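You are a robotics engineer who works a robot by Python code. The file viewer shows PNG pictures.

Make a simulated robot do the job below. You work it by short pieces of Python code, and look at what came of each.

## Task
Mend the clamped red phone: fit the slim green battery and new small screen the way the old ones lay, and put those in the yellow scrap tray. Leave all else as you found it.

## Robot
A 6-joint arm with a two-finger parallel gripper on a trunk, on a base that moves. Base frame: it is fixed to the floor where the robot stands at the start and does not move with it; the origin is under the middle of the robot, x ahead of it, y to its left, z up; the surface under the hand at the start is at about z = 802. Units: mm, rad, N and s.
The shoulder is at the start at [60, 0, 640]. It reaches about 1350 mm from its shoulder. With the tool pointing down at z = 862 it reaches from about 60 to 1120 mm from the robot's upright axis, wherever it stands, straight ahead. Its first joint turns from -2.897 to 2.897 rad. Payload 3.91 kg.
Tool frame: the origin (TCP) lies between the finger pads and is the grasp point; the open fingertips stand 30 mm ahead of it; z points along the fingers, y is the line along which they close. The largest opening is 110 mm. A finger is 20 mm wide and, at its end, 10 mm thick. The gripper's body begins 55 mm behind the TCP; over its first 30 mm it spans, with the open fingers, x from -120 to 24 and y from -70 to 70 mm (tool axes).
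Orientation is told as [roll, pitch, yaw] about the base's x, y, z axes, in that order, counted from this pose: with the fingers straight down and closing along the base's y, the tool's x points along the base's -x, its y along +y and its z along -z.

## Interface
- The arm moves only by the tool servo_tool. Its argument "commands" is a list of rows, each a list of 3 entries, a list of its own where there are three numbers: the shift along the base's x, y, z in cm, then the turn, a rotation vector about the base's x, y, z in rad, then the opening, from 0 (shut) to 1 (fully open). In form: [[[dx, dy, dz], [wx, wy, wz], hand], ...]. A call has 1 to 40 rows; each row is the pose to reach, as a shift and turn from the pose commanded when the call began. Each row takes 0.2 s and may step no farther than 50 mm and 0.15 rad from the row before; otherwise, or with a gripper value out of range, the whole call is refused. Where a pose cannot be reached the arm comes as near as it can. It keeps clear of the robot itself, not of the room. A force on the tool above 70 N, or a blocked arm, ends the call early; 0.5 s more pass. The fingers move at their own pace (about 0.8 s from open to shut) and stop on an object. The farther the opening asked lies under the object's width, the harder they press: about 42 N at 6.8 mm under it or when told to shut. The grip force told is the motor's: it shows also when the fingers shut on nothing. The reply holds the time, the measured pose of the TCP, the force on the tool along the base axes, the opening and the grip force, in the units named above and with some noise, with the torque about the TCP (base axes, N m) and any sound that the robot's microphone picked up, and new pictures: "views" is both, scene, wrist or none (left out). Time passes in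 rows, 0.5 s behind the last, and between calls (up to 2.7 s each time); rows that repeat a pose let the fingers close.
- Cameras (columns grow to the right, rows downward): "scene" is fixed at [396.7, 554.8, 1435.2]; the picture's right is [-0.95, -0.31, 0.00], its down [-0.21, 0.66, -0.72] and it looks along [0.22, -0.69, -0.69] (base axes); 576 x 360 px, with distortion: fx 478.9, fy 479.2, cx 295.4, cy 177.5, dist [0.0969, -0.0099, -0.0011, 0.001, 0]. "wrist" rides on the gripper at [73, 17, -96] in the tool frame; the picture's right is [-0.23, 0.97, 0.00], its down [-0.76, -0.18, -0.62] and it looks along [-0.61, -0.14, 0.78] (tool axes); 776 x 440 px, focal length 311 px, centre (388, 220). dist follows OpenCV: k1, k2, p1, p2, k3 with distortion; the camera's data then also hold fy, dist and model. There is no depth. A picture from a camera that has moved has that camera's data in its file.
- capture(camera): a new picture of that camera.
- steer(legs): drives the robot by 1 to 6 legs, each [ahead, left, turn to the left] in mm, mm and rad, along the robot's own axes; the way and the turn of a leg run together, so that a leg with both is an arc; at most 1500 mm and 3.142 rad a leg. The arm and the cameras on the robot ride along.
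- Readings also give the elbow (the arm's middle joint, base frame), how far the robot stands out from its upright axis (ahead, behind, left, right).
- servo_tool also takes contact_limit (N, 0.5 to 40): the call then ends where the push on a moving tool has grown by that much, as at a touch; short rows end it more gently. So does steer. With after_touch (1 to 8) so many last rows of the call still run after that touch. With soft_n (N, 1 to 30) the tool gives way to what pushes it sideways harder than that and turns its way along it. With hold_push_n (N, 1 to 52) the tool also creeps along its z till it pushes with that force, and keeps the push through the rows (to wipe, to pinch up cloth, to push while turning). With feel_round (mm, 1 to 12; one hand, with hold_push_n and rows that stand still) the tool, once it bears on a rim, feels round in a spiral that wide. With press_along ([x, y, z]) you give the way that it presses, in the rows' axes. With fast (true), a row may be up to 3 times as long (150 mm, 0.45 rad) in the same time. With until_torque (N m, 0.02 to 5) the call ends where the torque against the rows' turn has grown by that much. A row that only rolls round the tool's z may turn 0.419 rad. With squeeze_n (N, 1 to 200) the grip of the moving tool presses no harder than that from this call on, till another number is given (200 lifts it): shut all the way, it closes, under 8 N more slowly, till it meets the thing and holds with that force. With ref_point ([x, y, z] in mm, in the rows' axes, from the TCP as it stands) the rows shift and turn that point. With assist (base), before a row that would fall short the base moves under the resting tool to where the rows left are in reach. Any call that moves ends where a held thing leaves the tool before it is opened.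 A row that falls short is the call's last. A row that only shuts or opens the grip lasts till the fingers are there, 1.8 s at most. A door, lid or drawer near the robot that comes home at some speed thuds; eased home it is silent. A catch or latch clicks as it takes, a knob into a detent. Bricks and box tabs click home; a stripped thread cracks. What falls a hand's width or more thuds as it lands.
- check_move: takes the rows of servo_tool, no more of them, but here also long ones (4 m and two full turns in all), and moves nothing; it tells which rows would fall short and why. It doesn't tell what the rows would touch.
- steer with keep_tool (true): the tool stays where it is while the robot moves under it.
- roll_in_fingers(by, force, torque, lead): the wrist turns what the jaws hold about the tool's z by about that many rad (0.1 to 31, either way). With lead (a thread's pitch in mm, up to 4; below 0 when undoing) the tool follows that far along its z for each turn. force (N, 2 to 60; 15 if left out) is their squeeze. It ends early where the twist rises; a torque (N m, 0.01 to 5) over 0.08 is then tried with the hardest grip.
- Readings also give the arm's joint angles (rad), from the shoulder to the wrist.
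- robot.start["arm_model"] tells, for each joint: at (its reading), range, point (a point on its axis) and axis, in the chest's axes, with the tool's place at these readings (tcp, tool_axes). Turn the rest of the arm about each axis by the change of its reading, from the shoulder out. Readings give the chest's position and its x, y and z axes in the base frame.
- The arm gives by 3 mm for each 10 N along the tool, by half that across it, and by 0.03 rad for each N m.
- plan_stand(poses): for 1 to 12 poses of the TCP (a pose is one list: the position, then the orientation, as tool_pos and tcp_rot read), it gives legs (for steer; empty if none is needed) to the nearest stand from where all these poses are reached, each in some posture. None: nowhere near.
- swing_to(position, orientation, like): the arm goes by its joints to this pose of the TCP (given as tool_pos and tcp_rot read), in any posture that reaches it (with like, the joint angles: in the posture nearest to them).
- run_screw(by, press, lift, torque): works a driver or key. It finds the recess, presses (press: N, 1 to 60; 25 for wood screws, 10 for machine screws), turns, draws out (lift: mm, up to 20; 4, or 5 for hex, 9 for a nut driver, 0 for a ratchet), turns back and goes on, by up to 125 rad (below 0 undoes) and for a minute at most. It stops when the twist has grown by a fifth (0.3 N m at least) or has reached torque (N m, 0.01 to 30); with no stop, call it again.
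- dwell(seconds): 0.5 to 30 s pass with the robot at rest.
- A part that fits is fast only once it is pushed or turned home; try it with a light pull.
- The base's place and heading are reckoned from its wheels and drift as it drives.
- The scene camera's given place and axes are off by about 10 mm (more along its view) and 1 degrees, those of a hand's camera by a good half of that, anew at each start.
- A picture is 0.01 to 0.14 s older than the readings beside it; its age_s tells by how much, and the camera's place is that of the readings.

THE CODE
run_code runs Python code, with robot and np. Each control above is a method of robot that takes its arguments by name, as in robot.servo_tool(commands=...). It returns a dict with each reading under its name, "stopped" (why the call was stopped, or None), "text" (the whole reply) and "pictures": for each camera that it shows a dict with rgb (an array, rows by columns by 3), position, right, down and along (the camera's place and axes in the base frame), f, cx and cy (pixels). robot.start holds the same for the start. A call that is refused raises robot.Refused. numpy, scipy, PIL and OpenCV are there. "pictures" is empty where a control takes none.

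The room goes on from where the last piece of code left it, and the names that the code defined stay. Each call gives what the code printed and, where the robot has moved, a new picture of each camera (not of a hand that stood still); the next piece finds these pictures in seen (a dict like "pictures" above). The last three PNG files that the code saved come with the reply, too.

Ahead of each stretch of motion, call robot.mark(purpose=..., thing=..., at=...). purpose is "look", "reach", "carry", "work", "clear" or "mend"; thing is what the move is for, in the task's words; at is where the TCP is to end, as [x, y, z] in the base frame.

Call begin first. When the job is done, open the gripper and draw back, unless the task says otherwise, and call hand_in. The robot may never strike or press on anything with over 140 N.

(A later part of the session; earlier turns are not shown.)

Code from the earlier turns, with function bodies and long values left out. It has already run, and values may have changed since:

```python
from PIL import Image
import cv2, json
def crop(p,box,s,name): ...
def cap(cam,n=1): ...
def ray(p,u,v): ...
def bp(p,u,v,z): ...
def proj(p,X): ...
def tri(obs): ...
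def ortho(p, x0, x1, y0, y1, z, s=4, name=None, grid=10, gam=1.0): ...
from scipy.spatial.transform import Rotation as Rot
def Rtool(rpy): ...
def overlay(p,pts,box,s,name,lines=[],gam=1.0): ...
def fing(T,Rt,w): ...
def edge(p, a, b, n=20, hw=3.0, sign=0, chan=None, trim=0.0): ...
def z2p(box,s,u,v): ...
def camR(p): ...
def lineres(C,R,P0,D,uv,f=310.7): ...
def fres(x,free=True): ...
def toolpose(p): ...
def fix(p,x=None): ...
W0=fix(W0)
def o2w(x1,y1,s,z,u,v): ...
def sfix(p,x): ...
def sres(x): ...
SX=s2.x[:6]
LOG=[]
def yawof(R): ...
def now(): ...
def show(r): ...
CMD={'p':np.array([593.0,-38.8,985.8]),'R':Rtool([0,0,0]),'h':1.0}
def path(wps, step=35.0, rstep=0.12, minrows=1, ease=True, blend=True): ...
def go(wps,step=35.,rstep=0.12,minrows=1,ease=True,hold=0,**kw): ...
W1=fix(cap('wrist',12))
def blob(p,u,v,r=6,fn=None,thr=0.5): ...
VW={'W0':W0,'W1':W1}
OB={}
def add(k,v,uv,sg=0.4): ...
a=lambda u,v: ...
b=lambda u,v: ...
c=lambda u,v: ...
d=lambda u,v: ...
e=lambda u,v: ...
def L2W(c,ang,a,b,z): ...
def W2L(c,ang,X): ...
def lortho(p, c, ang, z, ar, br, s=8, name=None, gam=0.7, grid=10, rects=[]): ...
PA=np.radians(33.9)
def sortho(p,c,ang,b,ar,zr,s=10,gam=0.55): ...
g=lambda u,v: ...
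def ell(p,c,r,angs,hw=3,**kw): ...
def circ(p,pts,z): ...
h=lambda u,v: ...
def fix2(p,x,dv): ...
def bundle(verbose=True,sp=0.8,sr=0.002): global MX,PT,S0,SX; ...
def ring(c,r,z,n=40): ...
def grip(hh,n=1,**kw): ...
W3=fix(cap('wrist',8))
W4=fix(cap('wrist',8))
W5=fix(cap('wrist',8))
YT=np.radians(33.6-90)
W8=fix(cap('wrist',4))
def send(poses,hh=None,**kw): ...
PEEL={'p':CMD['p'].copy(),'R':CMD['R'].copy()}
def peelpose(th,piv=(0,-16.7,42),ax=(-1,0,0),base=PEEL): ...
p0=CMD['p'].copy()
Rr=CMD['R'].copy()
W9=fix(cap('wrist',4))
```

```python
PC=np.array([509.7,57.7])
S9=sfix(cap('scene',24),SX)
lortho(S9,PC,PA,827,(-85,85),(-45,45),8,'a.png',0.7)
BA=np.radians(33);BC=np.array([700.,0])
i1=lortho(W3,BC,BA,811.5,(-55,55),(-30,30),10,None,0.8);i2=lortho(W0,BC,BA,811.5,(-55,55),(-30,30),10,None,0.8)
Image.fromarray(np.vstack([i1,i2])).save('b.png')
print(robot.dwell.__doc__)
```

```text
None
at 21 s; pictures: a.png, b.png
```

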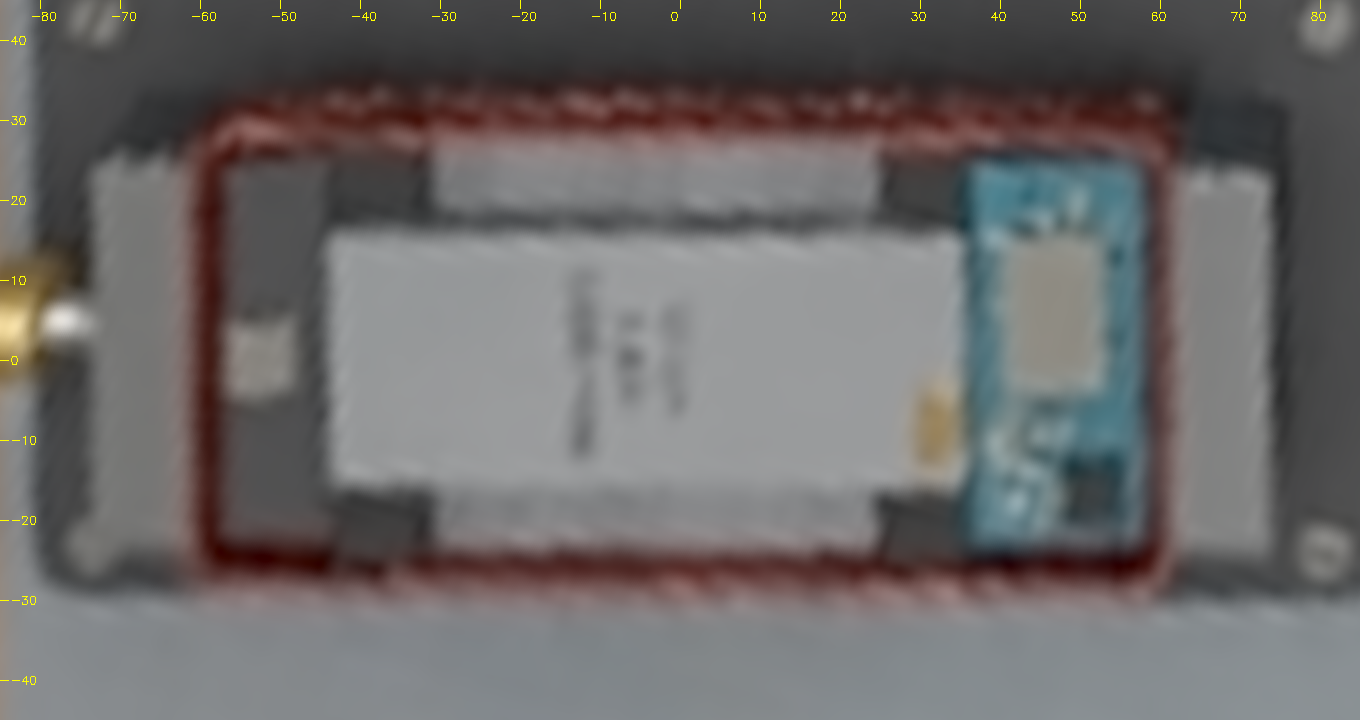

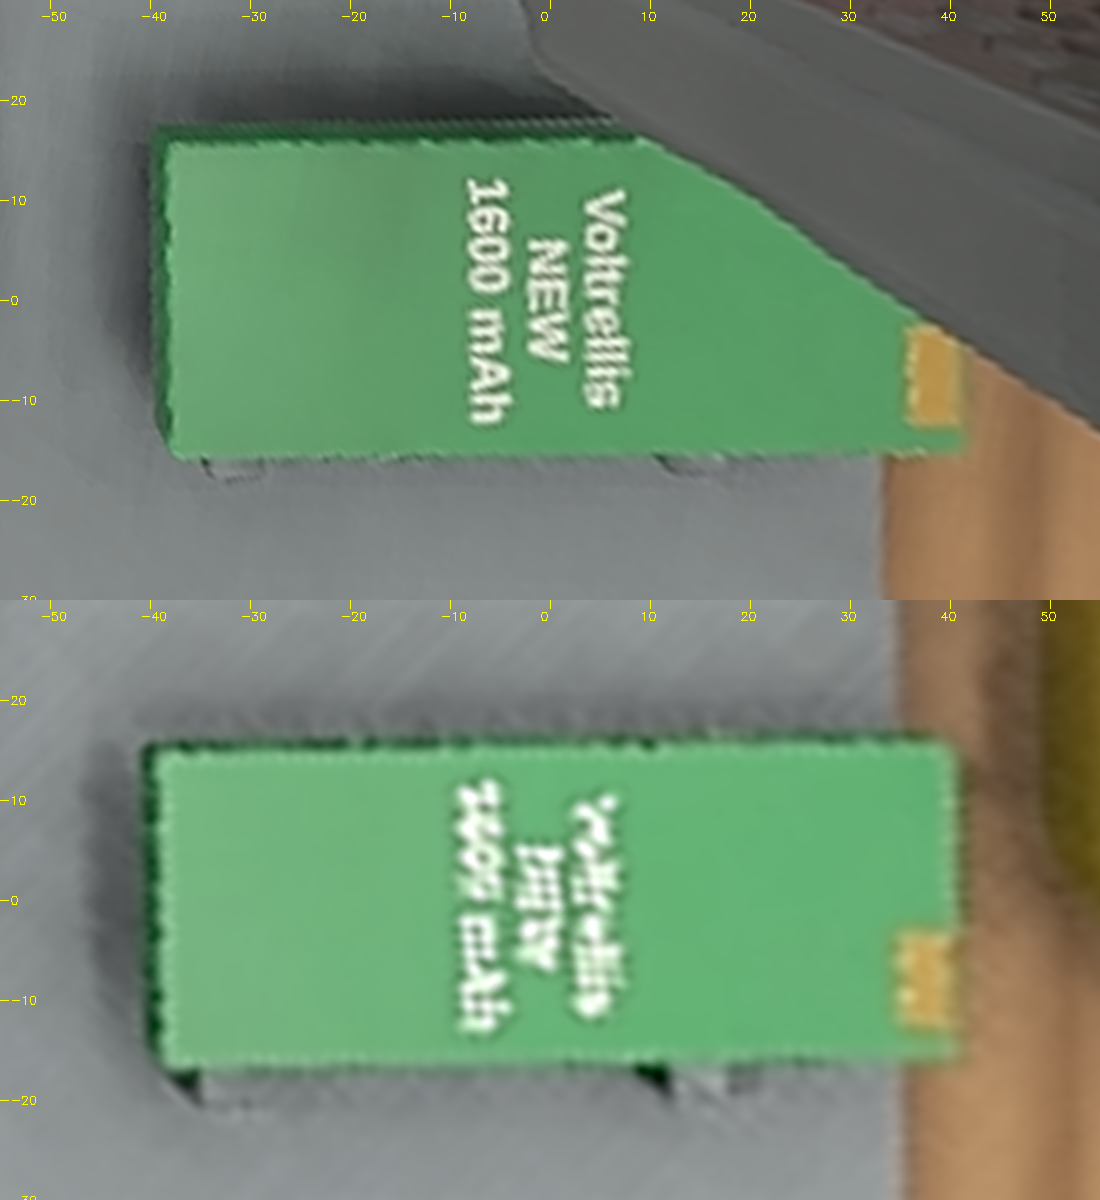

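View /workdir/runs/start0/a.png

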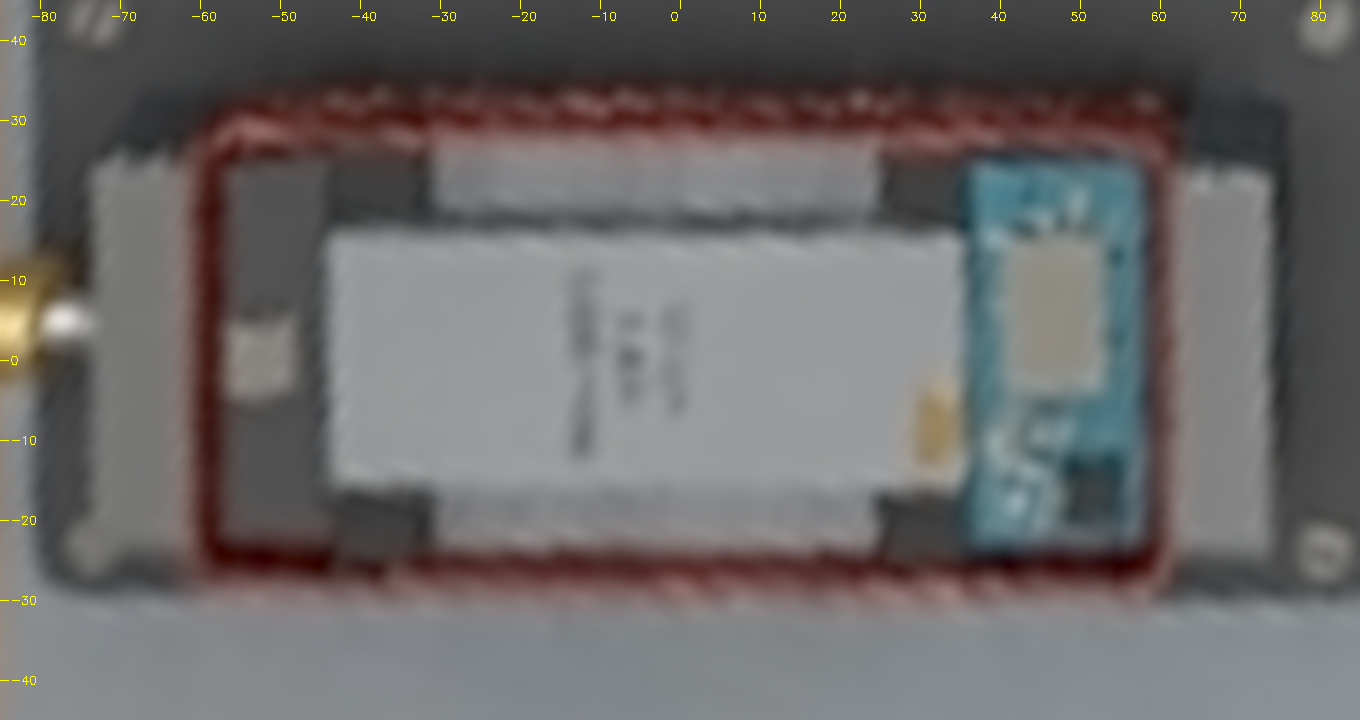

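View /workdir/runs/start0/b.png

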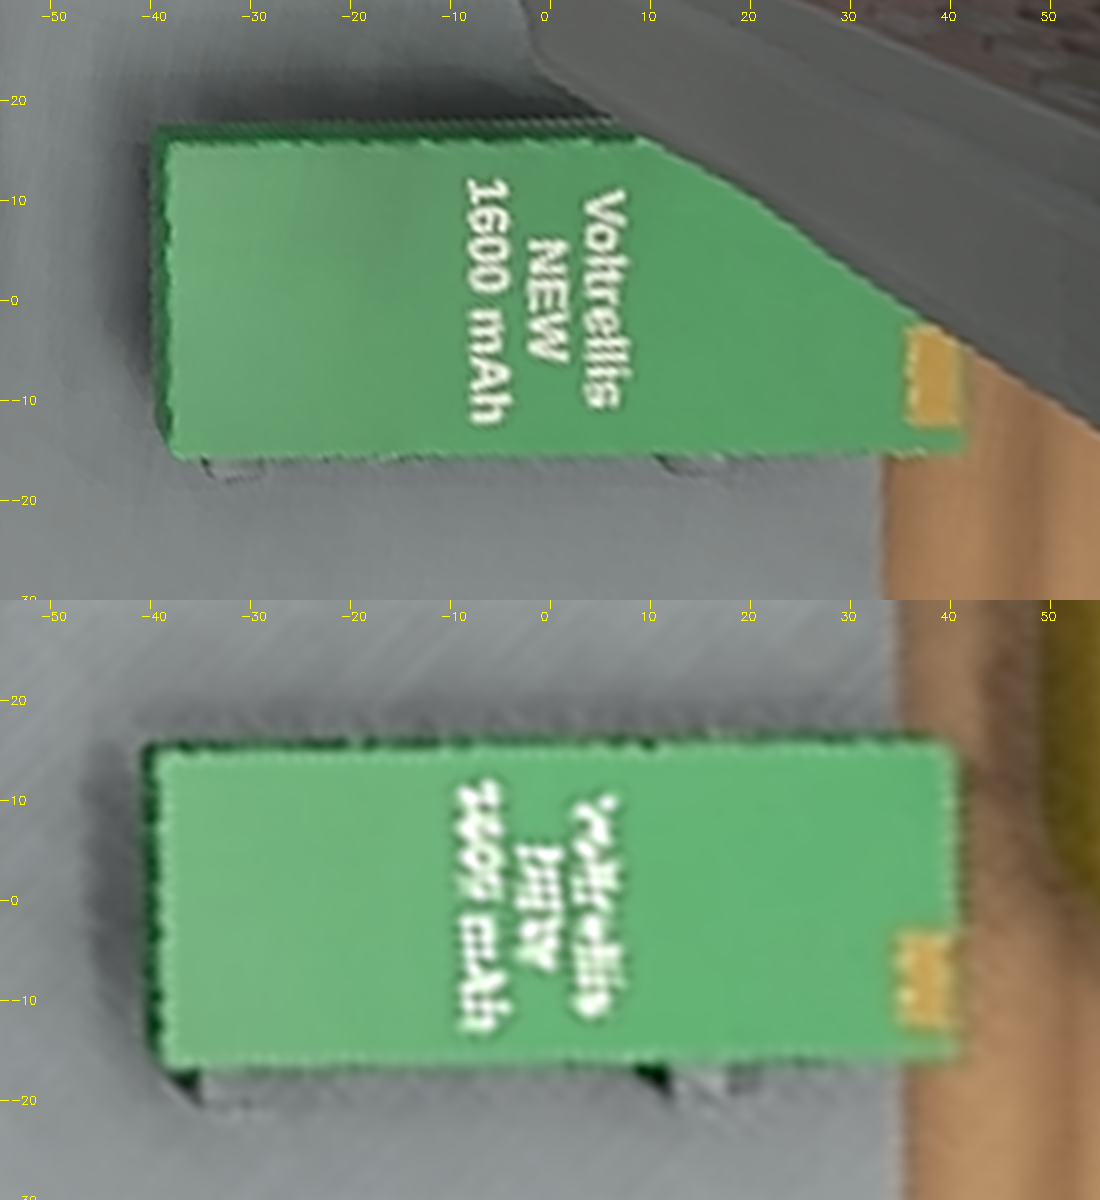

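```python
CMD['p']=np.array([751.8,161.8,848.5])
ob=L2W(PC,PA,-4,0.3,0)[:2]
robot.mark(purpose='clear',thing='suction cup off the old screen',at=[750,161,872])
r=go([([750,161,872],None,None)],step=12)
W10=fix(cap('wrist',2))
crop(W10,(230,0,560,300),3,'a.png')
```

```text
{'stopped': None, 'time': 22.0, 'tool_pos': [749.9, 160.9, 870.8], 'tcp_rot': [0.25, -0.003, -0.984], 'ft_force': [-0.3, -0.2, -0.3], 'torque': [-0.05, 0.01, -0.01], 'width': 18.3, 'grasp_force': 41.9}
    ["joints allow a turn about the tool's z of: [1.745, -4.014]"]
  cam-derived [750.42 161.08 869.75] [ 0.2514 -0.0022 -0.9874] cmd [750. 161. 872.]
at 22 s; pictures: scene, wrist, a.png
```

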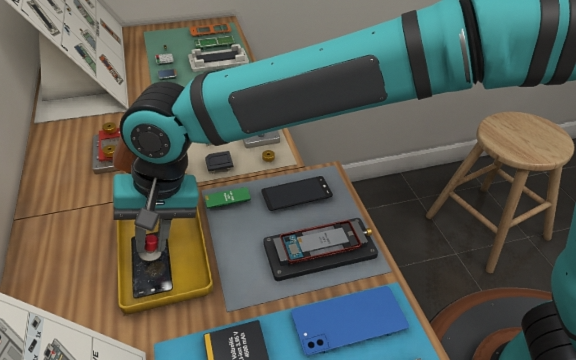

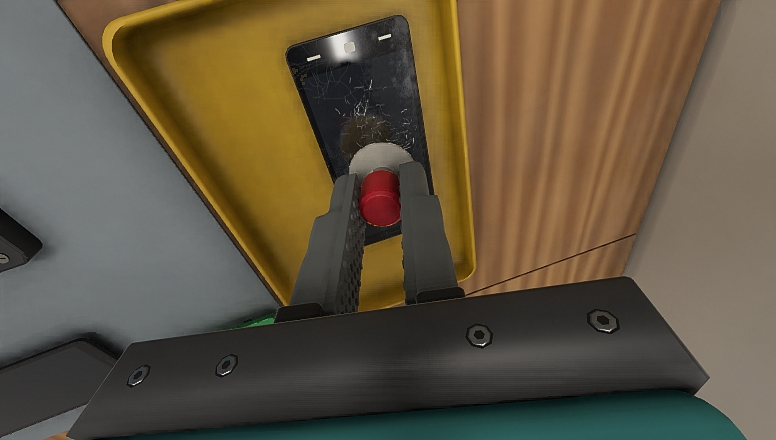

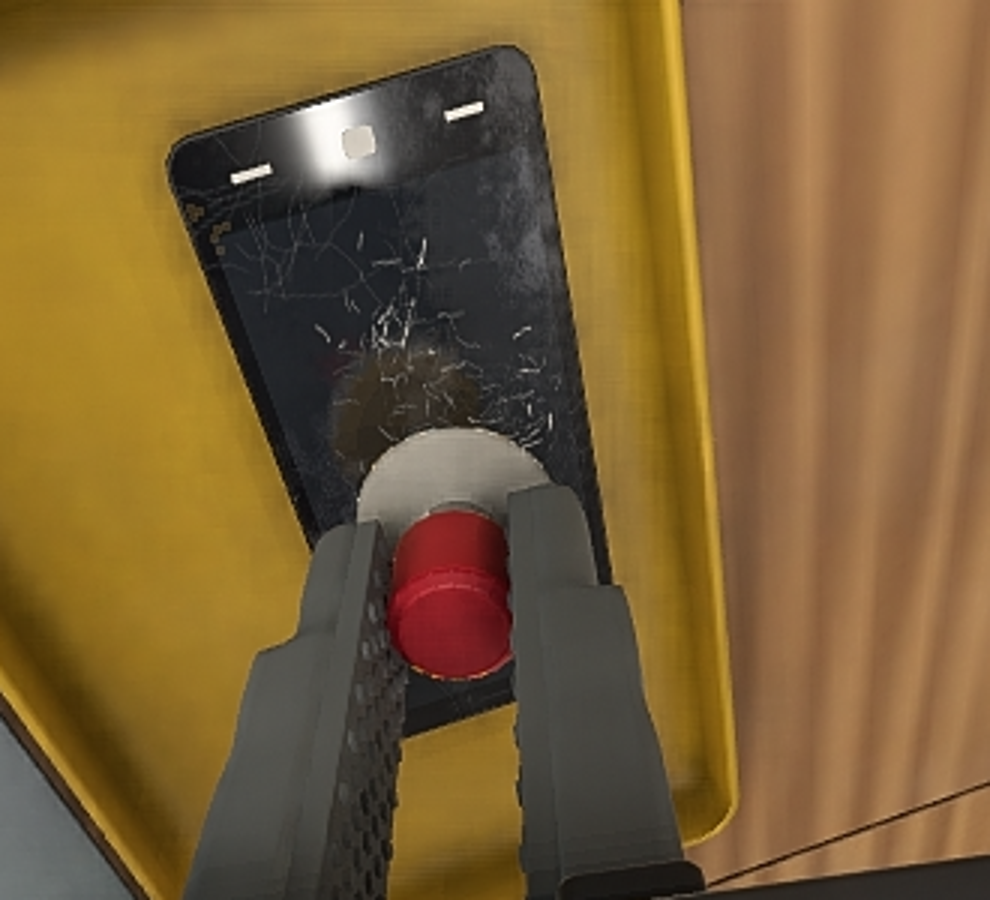

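```python
robot.mark(purpose='reach',thing='old battery, with the suction cup',at=[ob[0],ob[1],869])
r=go([([725,150,895],[0.2,0,YT+0.15],None),([530,66,897],[0,0.003,PA-0.05],None),([ob[0]+0.8,ob[1]+0.5,882],[-0.002,0.003,PA-0.002],None)],step=30,rstep=0.115)
W11=fix(cap('wrist',12))
crop(W11,(230,0,560,300),4,'a.png')
lortho(W11,PC,PA,827,(-85,85),(-45,45),8,'b.png',0.7)
```

```text
{'stopped': None, 'time': 26.3, 'tool_pos': [505.4, 56.1, 881.9], 'tcp_rot': [0.002, 0.006, 0.588], 'ft_force': [-0.2, -0.2, 0.0], 'torque': [0.0, -0.01, -0.01], 'width': 18.3, 'grasp_force': 42.0}
    ["joints allow a turn about the tool's z of: [3.316, -2.443]"]
  cam-derived [506.59  56.93 879.84] [-0.0002  0.0037  0.588 ] cmd [507.01  56.22 882.  ]
at 26 s; pictures: scene, wrist, a.png, b.png
```

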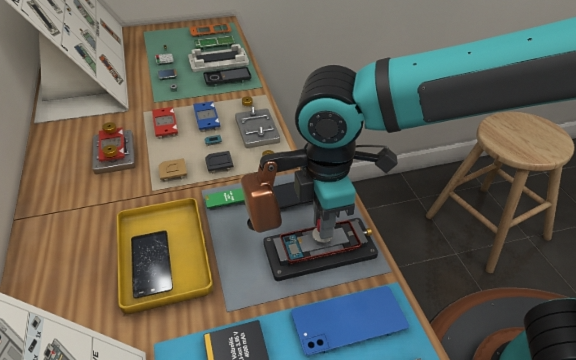

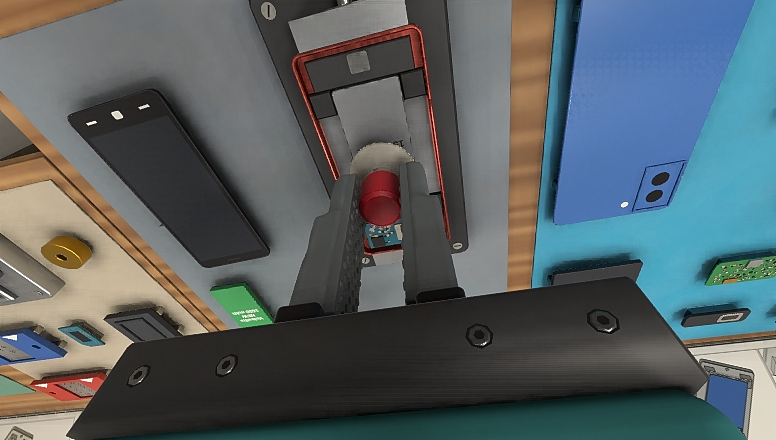

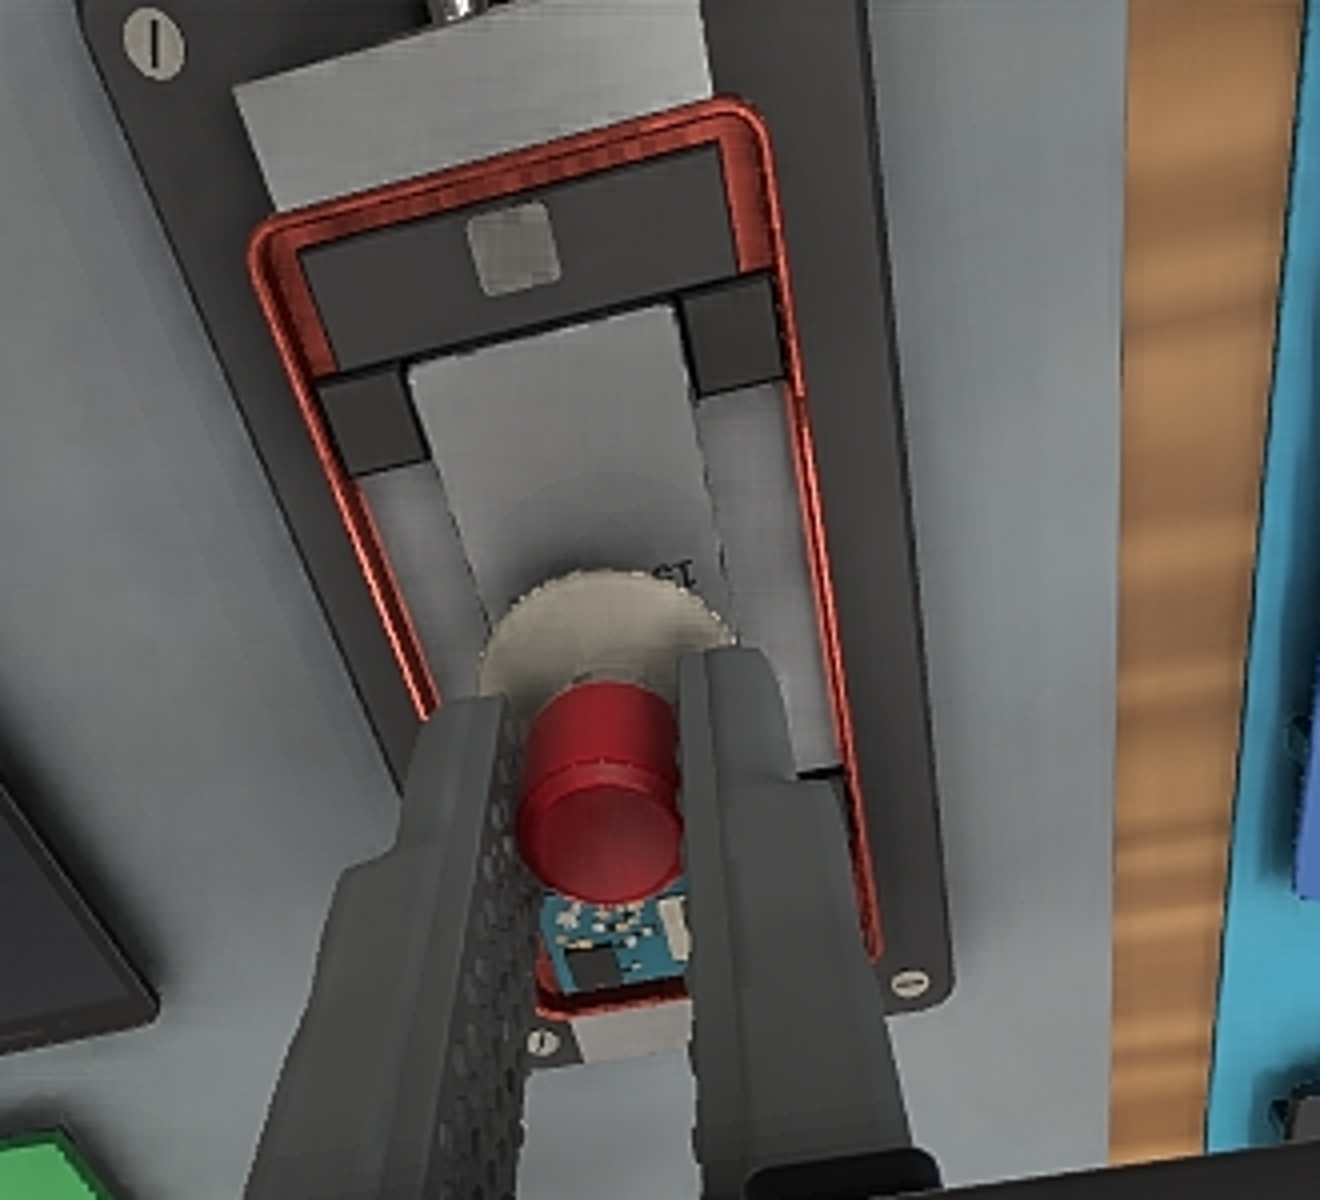

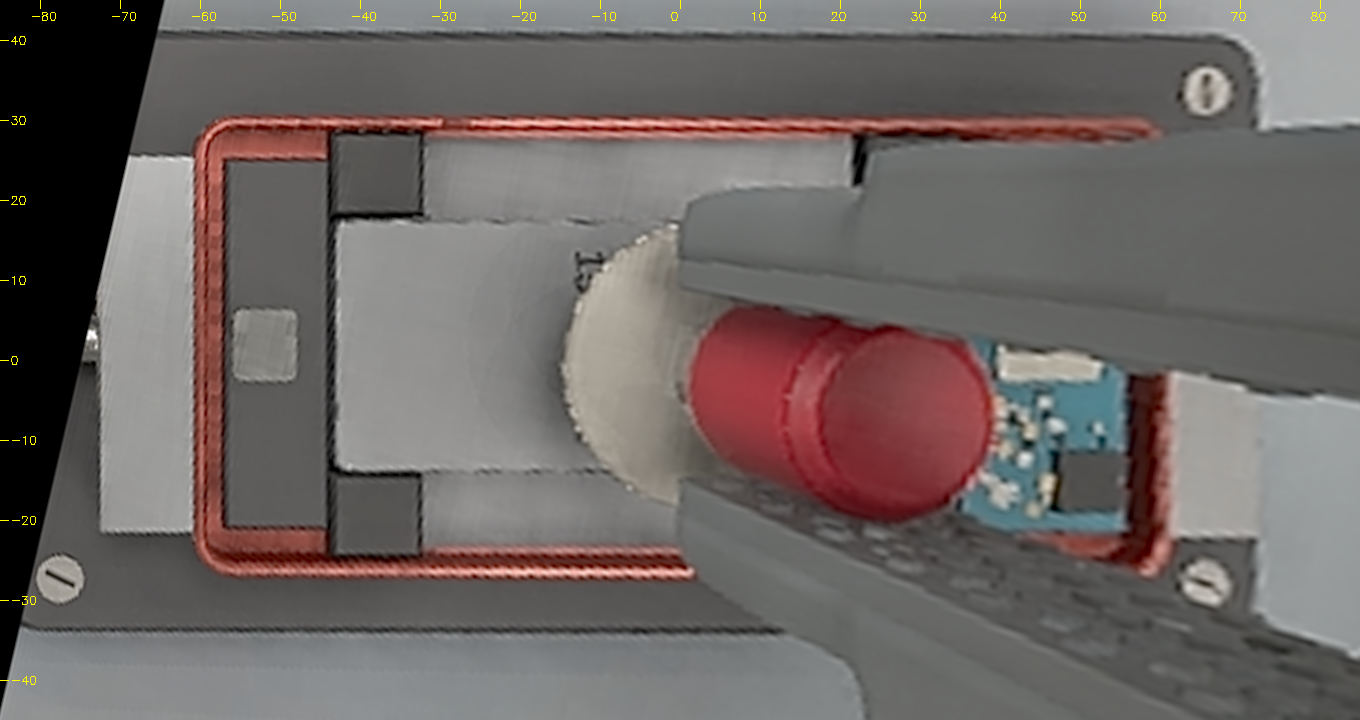

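```python
def patch(p,X,r,s=8):
    A,B=np.meshgrid(np.arange(-r,r+1e-6,1/s),np.arange(-r,r+1e-6,1/s))
    uv=proj(p,np.stack([X[0]+A.ravel(),X[1]+B.ravel(),X[2]+0*A.ravel()],1)).astype(np.float32)
    ok=(uv[:,0]>=0).all()and(uv[:,0]<=p['fl'].shape[1]-1).all()and(uv[:,1]>=0).all()and(uv[:,1]<=p['fl'].shape[0]-1).all()
    return cv2.remap(p['fl'].astype(np.float32),uv[:,0].reshape(A.shape),uv[:,1].reshape(A.shape),cv2.INTER_CUBIC,borderMode=cv2.BORDER_REPLICATE),ok
def match(pref,Xref,p,Xg,r=5,sr=4,s=8):
    t,ok1=patch(pref,Xref,r,s);im,_=patch(p,Xg,r+sr,s)
    t=cv2.GaussianBlur(t.mean(2),(0,0),2);im=cv2.GaussianBlur(im.mean(2),(0,0),2)
    m=cv2.matchTemplate(im,t,cv2.TM_CCOEFF_NORMED);j,i=np.unravel_index(m.argmax(),m.shape)
    if not(0<i<m.shape[1]-1 and 0<j<m.shape[0]-1): return None,0
    di=.5*(m[j,i-1]-m[j,i+1])/(m[j,i-1]-2*m[j,i]+m[j,i+1]);dj=.5*(m[j-1,i]-m[j+1,i])/(m[j-1,i]-2*m[j,i]+m[j+1,i])
    X=np.array(Xg,float)+[(i+di)/s-sr,(j+dj)/s-sr,0];_,ok2=patch(p,X,r,2)
    return proj(p,X)[0],(m.max() if ok1 and ok2 else 0)
add('screwNR','W1',z2p((200,0),4,345,94),.25);add('screwNR','S',e(1072,207),1.0);add('screwNR','W11',z2p((230,0),4,154.5,44.5),.25)
add('jawN','W1',z2p((200,0),4,418,130),.3)
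add('flash','W1',blob(W1,623,189,5),.3)
PT['screwNR']=bp(W1,*OB['screwNR']['W1'][0],814.5);PT['jawN']=bp(W1,*OB['jawN']['W1'][0],827);PT['flash']=bp(W1,*OB['flash']['W1'][0],815)
REF={'screw':('W1',4),'screwFL':('W1',4),'screwNR':('W1',4),'jawN':('W1',3),'home':('W1',5),'k1':('W1',5),'k2':('W1',5),'nut':('W1',4),'flash':('W1',4),'ohome':('W1',5),'ok1':('W1',5),'ok2':('W1',5),'jaw':('W2',3)}
def track(name,p,ks,thr=0.85,sg=0.3,store=True):
    out={}
    for k in ks:
        v,r=REF[k];Xr=bp(VW[v],*OB[k][v][0],PT[k][2])
        if v==name: continue
        uv,c=match(VW[v],Xr,p,PT[k],r)
        if c>thr:
            out[k]=uv
            if store: add(k,name,uv,sg)
    if store: VW[name]=p
    print(name,list(out));return out
fixed=['screw','screwFL','screwNR','jawN','nut','flash','jaw'];nk=['home','k1','k2'];okk=['ohome','ok1','ok2']
track('W3',W3,['screw','jaw']);add('screwFL','W3',(712.5,43),1.0);add('bat2','W3',proj(W3,L2W(BC,BA,-37.9,-15.8,811.5))[0],.5);add('gold','W3',proj(W3,L2W(BC,BA,38.4,-7.6,811.5))[0],.5)
track('W4',W4,fixed[1:-1]+nk+okk);track('W5',W5,fixed[1:-1]+nk+okk);track('W11',W11,fixed[:-1]+nk)
bundle()
```

```text
W3 ['screw', 'jaw']
W4 ['screwFL', 'flash', 'home', 'k1', 'k2', 'ohome', 'ok1', 'ok2']
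W5 ['screwFL', 'jawN', 'nut', 'flash', 'home', 'k1', 'k2', 'ohome', 'ok1', 'ok2']
W11 ['screw', 'screwFL', 'jawN', 'nut', 'flash', 'home', 'k1', 'k2']
W0 [-0.1394  0.2357 -0.0408 -0.      0.0005  0.0003] [592.34 -38.54 985.29] [ 0.001  -0.0015 -0.0007]
W1 [-0.0295  0.9216 -0.9502  0.0001  0.0003 -0.0007] [503.82  49.71 895.52] [-0.0018 -0.003   0.5468]
W2 [ 0.693   1.3078  0.1065  0.0006  0.0003 -0.0021] [650.92  43.99 875.91] [ 0.0004 -0.0056  0.5854]
W3 [-0.3726 -0.3635 -0.1592 -0.0005 -0.0006  0.0011] [653.89  43.12 843.52] [ 0.0031 -0.0036  0.5955]
W4 [-0.048  -1.0145  1.0162  0.0003 -0.0011  0.0008] [509.7   57.86 880.74] [0.0036 0.0004 0.5958]
W5 [-0.0568 -0.1043 -0.9975 -0.0012  0.0002  0.0008] [508.63  57.6  872.87] [ 0.0039 -0.0026  0.5958]
W11 [-0.0422 -0.8385  1.1096  0.0012  0.0002 -0.0006] [506.55  56.09 880.95] [0.0009 0.0032 0.5874]
MX [ 2.8722  3.4549  1.9117  0.0016 -0.0033 -0.0029 -0.2811  0.2157  0.0806] SX [ 6.9992  2.1328 -2.0865 -0.0168  0.0051 -0.011 ] 22.425516539635225
home [539.6 -83.8 810.1] {'W1': [-0.0, -0.0], 'W0': [-0.0, -0.0], 'S': [0.1, -0.0], 'W4': [-0.0, 0.1], 'W5': [0.0, -0.0], 'W11': [0.1, 0.0]}
k1 [529.7 -70.  810.1] {'W1': [-0.0, -0.0], 'W0': [0.0, -0.0], 'S': [-0.1, -0.0], 'W4': [0.0, 0.0], 'W5': [-0.0, -0.0], 'W11': [0.1, 0.0]}
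k2 [549.5 -97.5 810.1] {'W1': [0.0, -0.0], 'W0': [0.0, 0.0], 'S': [0.2, 0.1], 'W4': [0.0, 0.1], 'W5': [-0.0, -0.1], 'W11': [-0.1, 0.0]}
matNR [ 537.  -157.9  800.5] {'W1': [0.1, 0.1], 'W0': [-0.1, 0.0], 'S': [1.0, -0.4]}
beige [ 610.2 -138.9  799.4] {'W1': [-0.1, 0.1], 'W0': [-0.1, -0.1], 'S': [-0.5, 0.4]}
nut [ 669.4 -134.9  814.3] {'W1': [0.1, -0.0], 'W0': [-0.2, -0.0], 'S': [0.1, -0.2], 'W5': [0.0, 0.1], 'W11': [0.0, -0.0]}
screw [594.1  74.  814. ] {'W1': [0.0, -0.1], 'W0': [0.0, -0.1], 'S': [0.1, 0.0], 'W2': [0.1, 0.0], 'W3': [-0.0, 0.1], 'W11': [-0.2, -0.0]}
knob [654.5  43.5 832. ] {'W1': [-0.3, -0.0], 'W0': [0.9, 0.3], 'S': [-0.2, 0.3], 'W2': [-0.1, -0.4]}
cup [654.3  43.4 802. ] {'W1': [-0.1, 0.2], 'W0': [-0.6, 0.3], 'S': [-0.1, 0.1], 'W2': [0.1, -0.0]}
jaw [584.5  79.5 826.3] {'W1': [0.2, 0.0], 'W0': [-0.2, 0.1], 'S': [0.3, 0.2], 'W2': [-0.1, 0.2], 'W3': [0.1, -0.1]}
blk2 [ 746.9 -120.2  814.3] {'W1': [-0.0, -0.0], 'W0': [0.0, 0.0]}
matFR [758.6 -11.1 801.2] {'S': [-0.3, -0.3], 'W0': [0.2, -0.2], 'W2': [-0.1, -0.1]}
gold [735.1  14.  812.5] {'S': [-0.1, 0.1], 'W0': [0.1, -0.2], 'W3': [-0.1, 0.0]}
bat1 [725.5  35.1 811.3] {'S': [-0.1, -0.1], 'W0': [0.0, -0.1]}
bat2 [677.2 -34.9 810.5] {'S': [-0.2, 0.0], 'W0': [-0.0, -0.6], 'W2': [-0.3, 0.0], 'W3': [0.1, 0.1]}
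blk [ 751.7 -122.6  810.8] {'S': [0.1, 0.1], 'W0': [-0.0, 0.1]}
tab [ 533.3 -177.9  797.1] {'S': [0.8, -0.0], 'W0': [0.1, 0.2]}
ohome [464.1  28.5 829.7] {'W1': [0.0, 0.0], 'S': [-0.0, 0.0], 'W4': [-0.1, -0.1], 'W5': [-0.0, 0.0]}
ok1 [454.8  42.6 829.6] {'W1': [0.0, 0.0], 'S': [-0.4, -0.1], 'W4': [-0.0, -0.1], 'W5': [-0.0, -0.0]}
ok2 [473.7  14.3 829.1] {'W1': [-0.0, 0.0], 'S': [0.0, 0.0], 'W4': [0.0, -0.0], 'W5': [0.0, 0.0]}
screwFL [556.8 130.5 813.8] {'W1': [-0.0, -0.0], 'S': [0.1, -0.1], 'W2': [-0.0, 0.0], 'W3': [-0.3, -0.5], 'W4': [-0.0, 0.2], 'W5': [0.1, -0.1], 'W11': [0.1, -0.0]}
jawL [558.1 119.6 826. ] {'W1': [-0.1, 0.1], 'S': [0.2, 0.2]}
screwNR [462.9 -12.9 813.7] {'W1': [-0.0, 0.0], 'S': [-0.3, -0.2], 'W11': [0.0, -0.0]}
jawN [461.4  -1.8 825.6] {'W1': [0.1, -0.1], 'W5': [0.0, 0.1], 'W11': [-0.1, -0.0]}
flash [488.4 217.  810. ] {'W1': [-0.0, -0.1], 'W4': [-0.0, 0.0], 'W5': [-0.0, -0.1], 'W11': [0.1, 0.1]}
at 26 s; pictures: none, as the robot has not moved
```

```python
def phoneframe():
    global PC,PA
    d=PT['ok2']-PT['ok1'];PA=float(np.arctan2(d[0],-d[1]));m=(PT['ok1']+PT['ok2']+PT['ohome'])/3;PC=m[:2]+54.6*np.array([np.cos(PA),np.sin(PA)])
    d=PT['screw']-PT['screwNR'];print('PC',PC,'PA',np.degrees(PA),'screws',np.degrees(np.arctan2(d[1],d[0])),[W2L(PC,PA,PT[k]).round(2) for k in('screw','screwFL','screwNR')])
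phoneframe()
lortho(W11,PC,PA,825.5,(-68,5),(-34,34),18,'a.png',0.7,5)
lortho(sfix(S9,SX),PC,PA,825.5,(-70,70),(-40,40),10,'b.png',0.7,5)
cpts=ell(W11,(382,170),(33,28),np.r_[-170:-35:6],2,sign=0)
Wt=dict(W11);Wt['position']=W11['R'].T@(W11['position']-W11['T'])
for k in('right','down','along'):Wt[k]=W11['R'].T@W11[k]
print(circ(Wt,cpts,41.5),W2L(PC,PA,W11['T']+W11['R']@[0,0,43]))
```

```text
PC [509.61806366  58.71633356] PA 33.669389947368856 screws 33.51551351240156 [array([ 78.79, -34.13, 813.96]), array([ 79.06,  33.55, 813.84]), array([-78.6 , -33.7 , 813.74])]
(array([ 0.0941262 ,  0.16690451, 16.32306498]), 0.13485715160259512) [ -4.14939616  -0.44361898 837.94536823]
at 26 s; pictures: a.png, b.png
```

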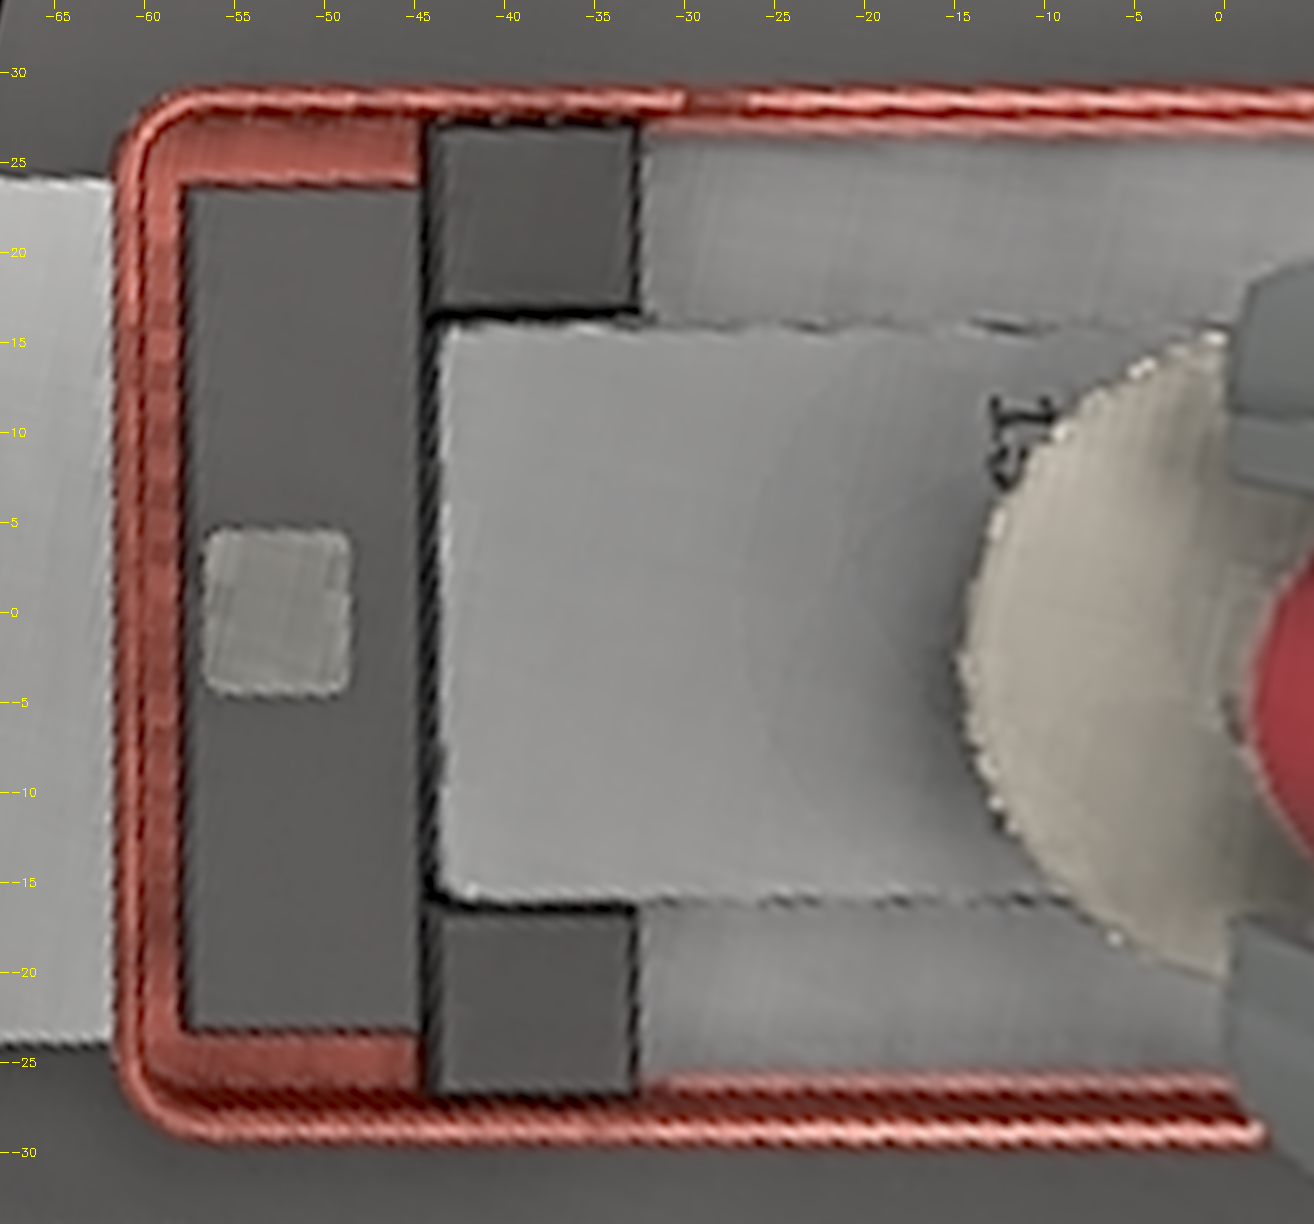

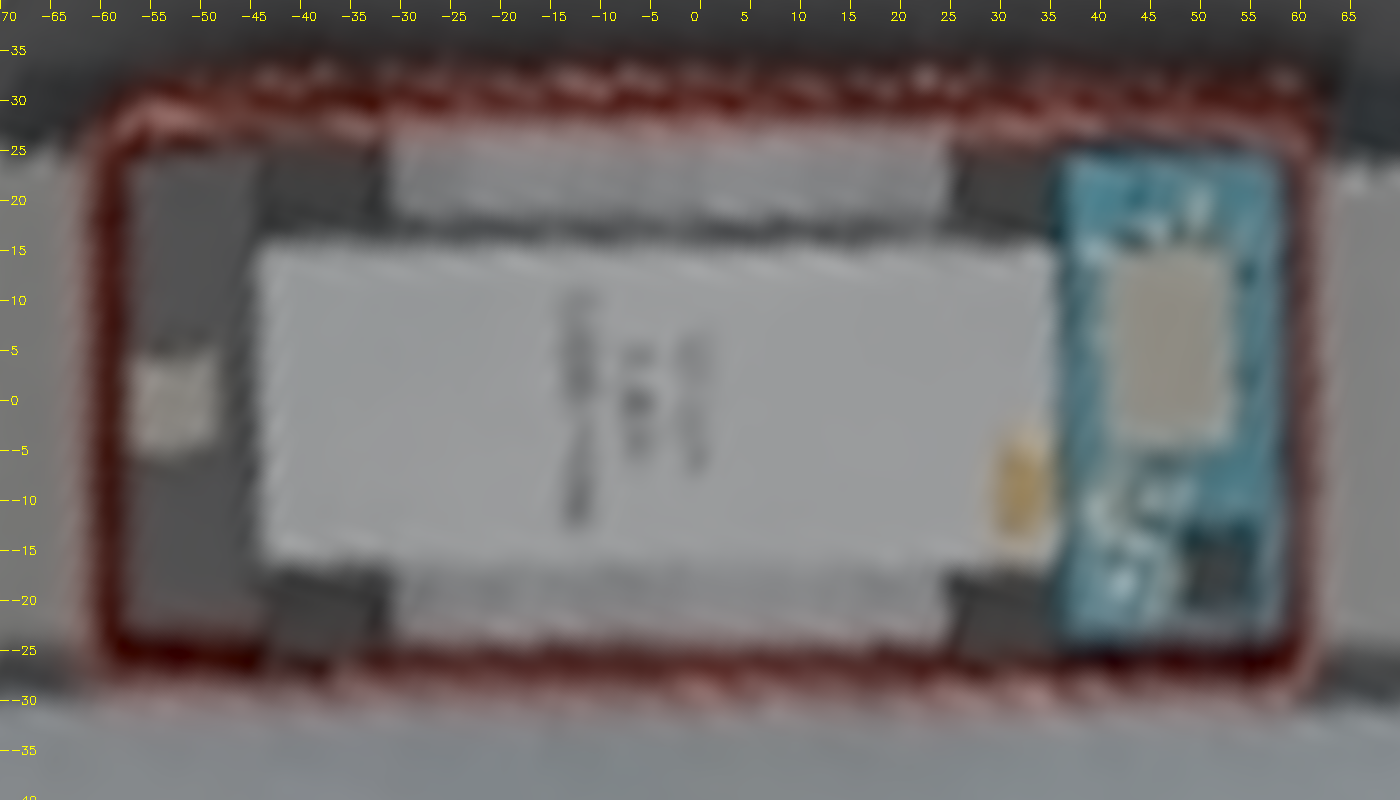

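```python
def dL(da,db,dz=0,ang=None):
    ang=PA if ang is None else ang
    return np.array([da*np.cos(ang)-db*np.sin(ang),da*np.sin(ang)+db*np.cos(ang),dz])
robot.mark(purpose='work',thing='press the suction cup onto the old battery',at=[ob[0],ob[1],868])
p0=CMD['p']+dL(0,0.3)
r=go([([p0[0],p0[1],876],None,None),([p0[0],p0[1],861],None,None)],step=2.5,ease=False,contact_limit=13)
W12=fix(cap('wrist',8))
crop(W12,(230,0,560,300),4,'a.png')
```

```text
{'stopped': "stopped in row 9: the force on the tool changed by as much as was asked; the commanded pose now lies on the row's line, as far along as the tool got", 'time': 28.6, 'tool_pos': [506.5, 55.6, 870.2], 'tcp_rot': [0.002, 0.006, 0.588], 'ft_force': [0.8, 0.4, 0.9], 'torque': [0.02, 0.01, -0.06], 'width': 18.3, 'grasp_force': 41.6}
    ["joints allow a turn about the tool's z of: [3.316, -2.443]", "stopped in row 9: the force on the tool changed by as much as was asked; the commanded pose now lies on the row's line, as far along as the tool got"]
  cam-derived [505.89  55.91 868.71] [0.0004 0.0039 0.5856] cmd [505.89  55.91 868.71]
at 29 s; pictures: scene, wrist, a.png
```

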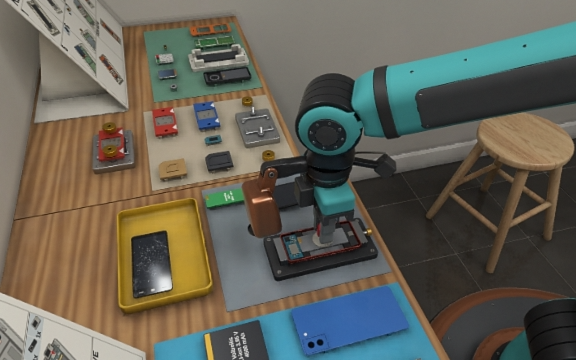

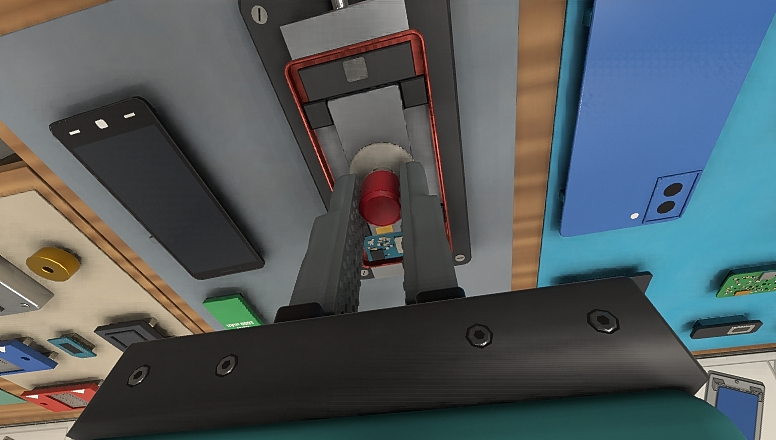

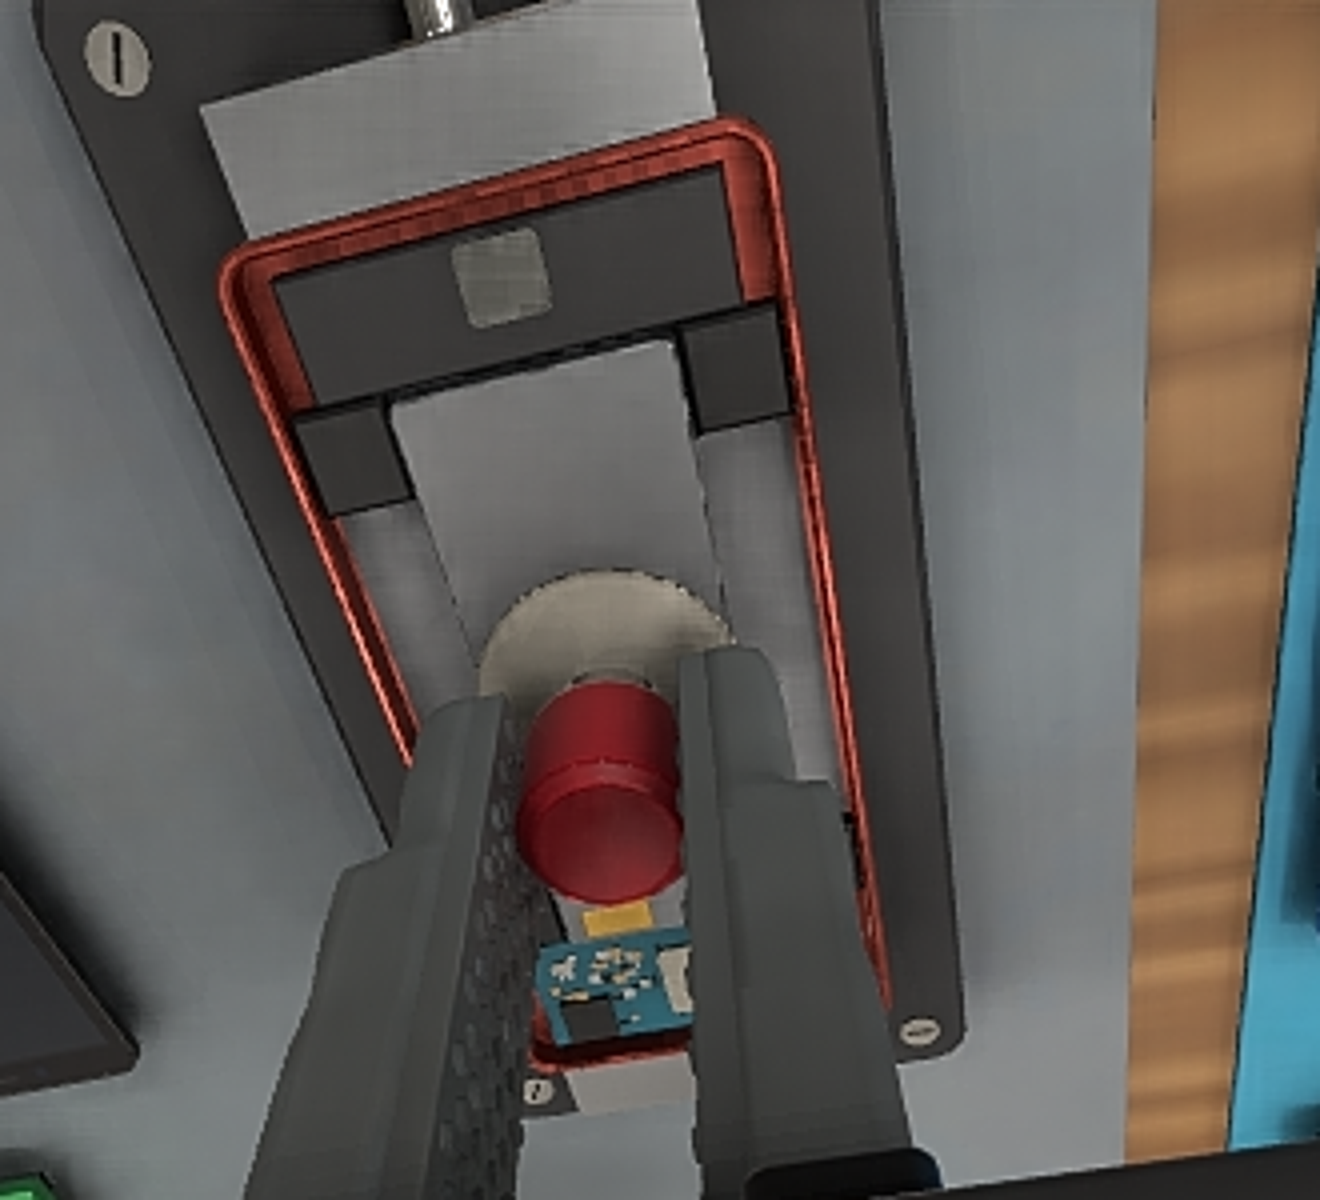

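```python
CMD['p']=np.array([p0[0],p0[1],869.8])
robot.mark(purpose='work',thing='lift the old battery out with the suction cup',at=[ob[0],ob[1],884])
r=go([([p0[0],p0[1],884],None,None)],step=3.5,ease=False,contact_limit=30)
W13=fix(cap('wrist',8))
crop(W13,(230,0,560,300),4,'a.png')
```

```text
{'stopped': None, 'time': 30.0, 'tool_pos': [504.9, 55.9, 882.3], 'tcp_rot': [-0.002, 0.001, 0.588], 'ft_force': [-0.6, 0.7, -0.5], 'torque': [-0.01, -0.03, -0.01], 'width': 18.3, 'grasp_force': 41.9}
    ["joints allow a turn about the tool's z of: [3.316, -2.443]"]
  cam-derived [504.97  56.77 882.11] [ 0.0002 -0.0001  0.588 ] cmd [506.85  56.47 884.  ]
at 30 s; pictures: scene, wrist, a.png
```

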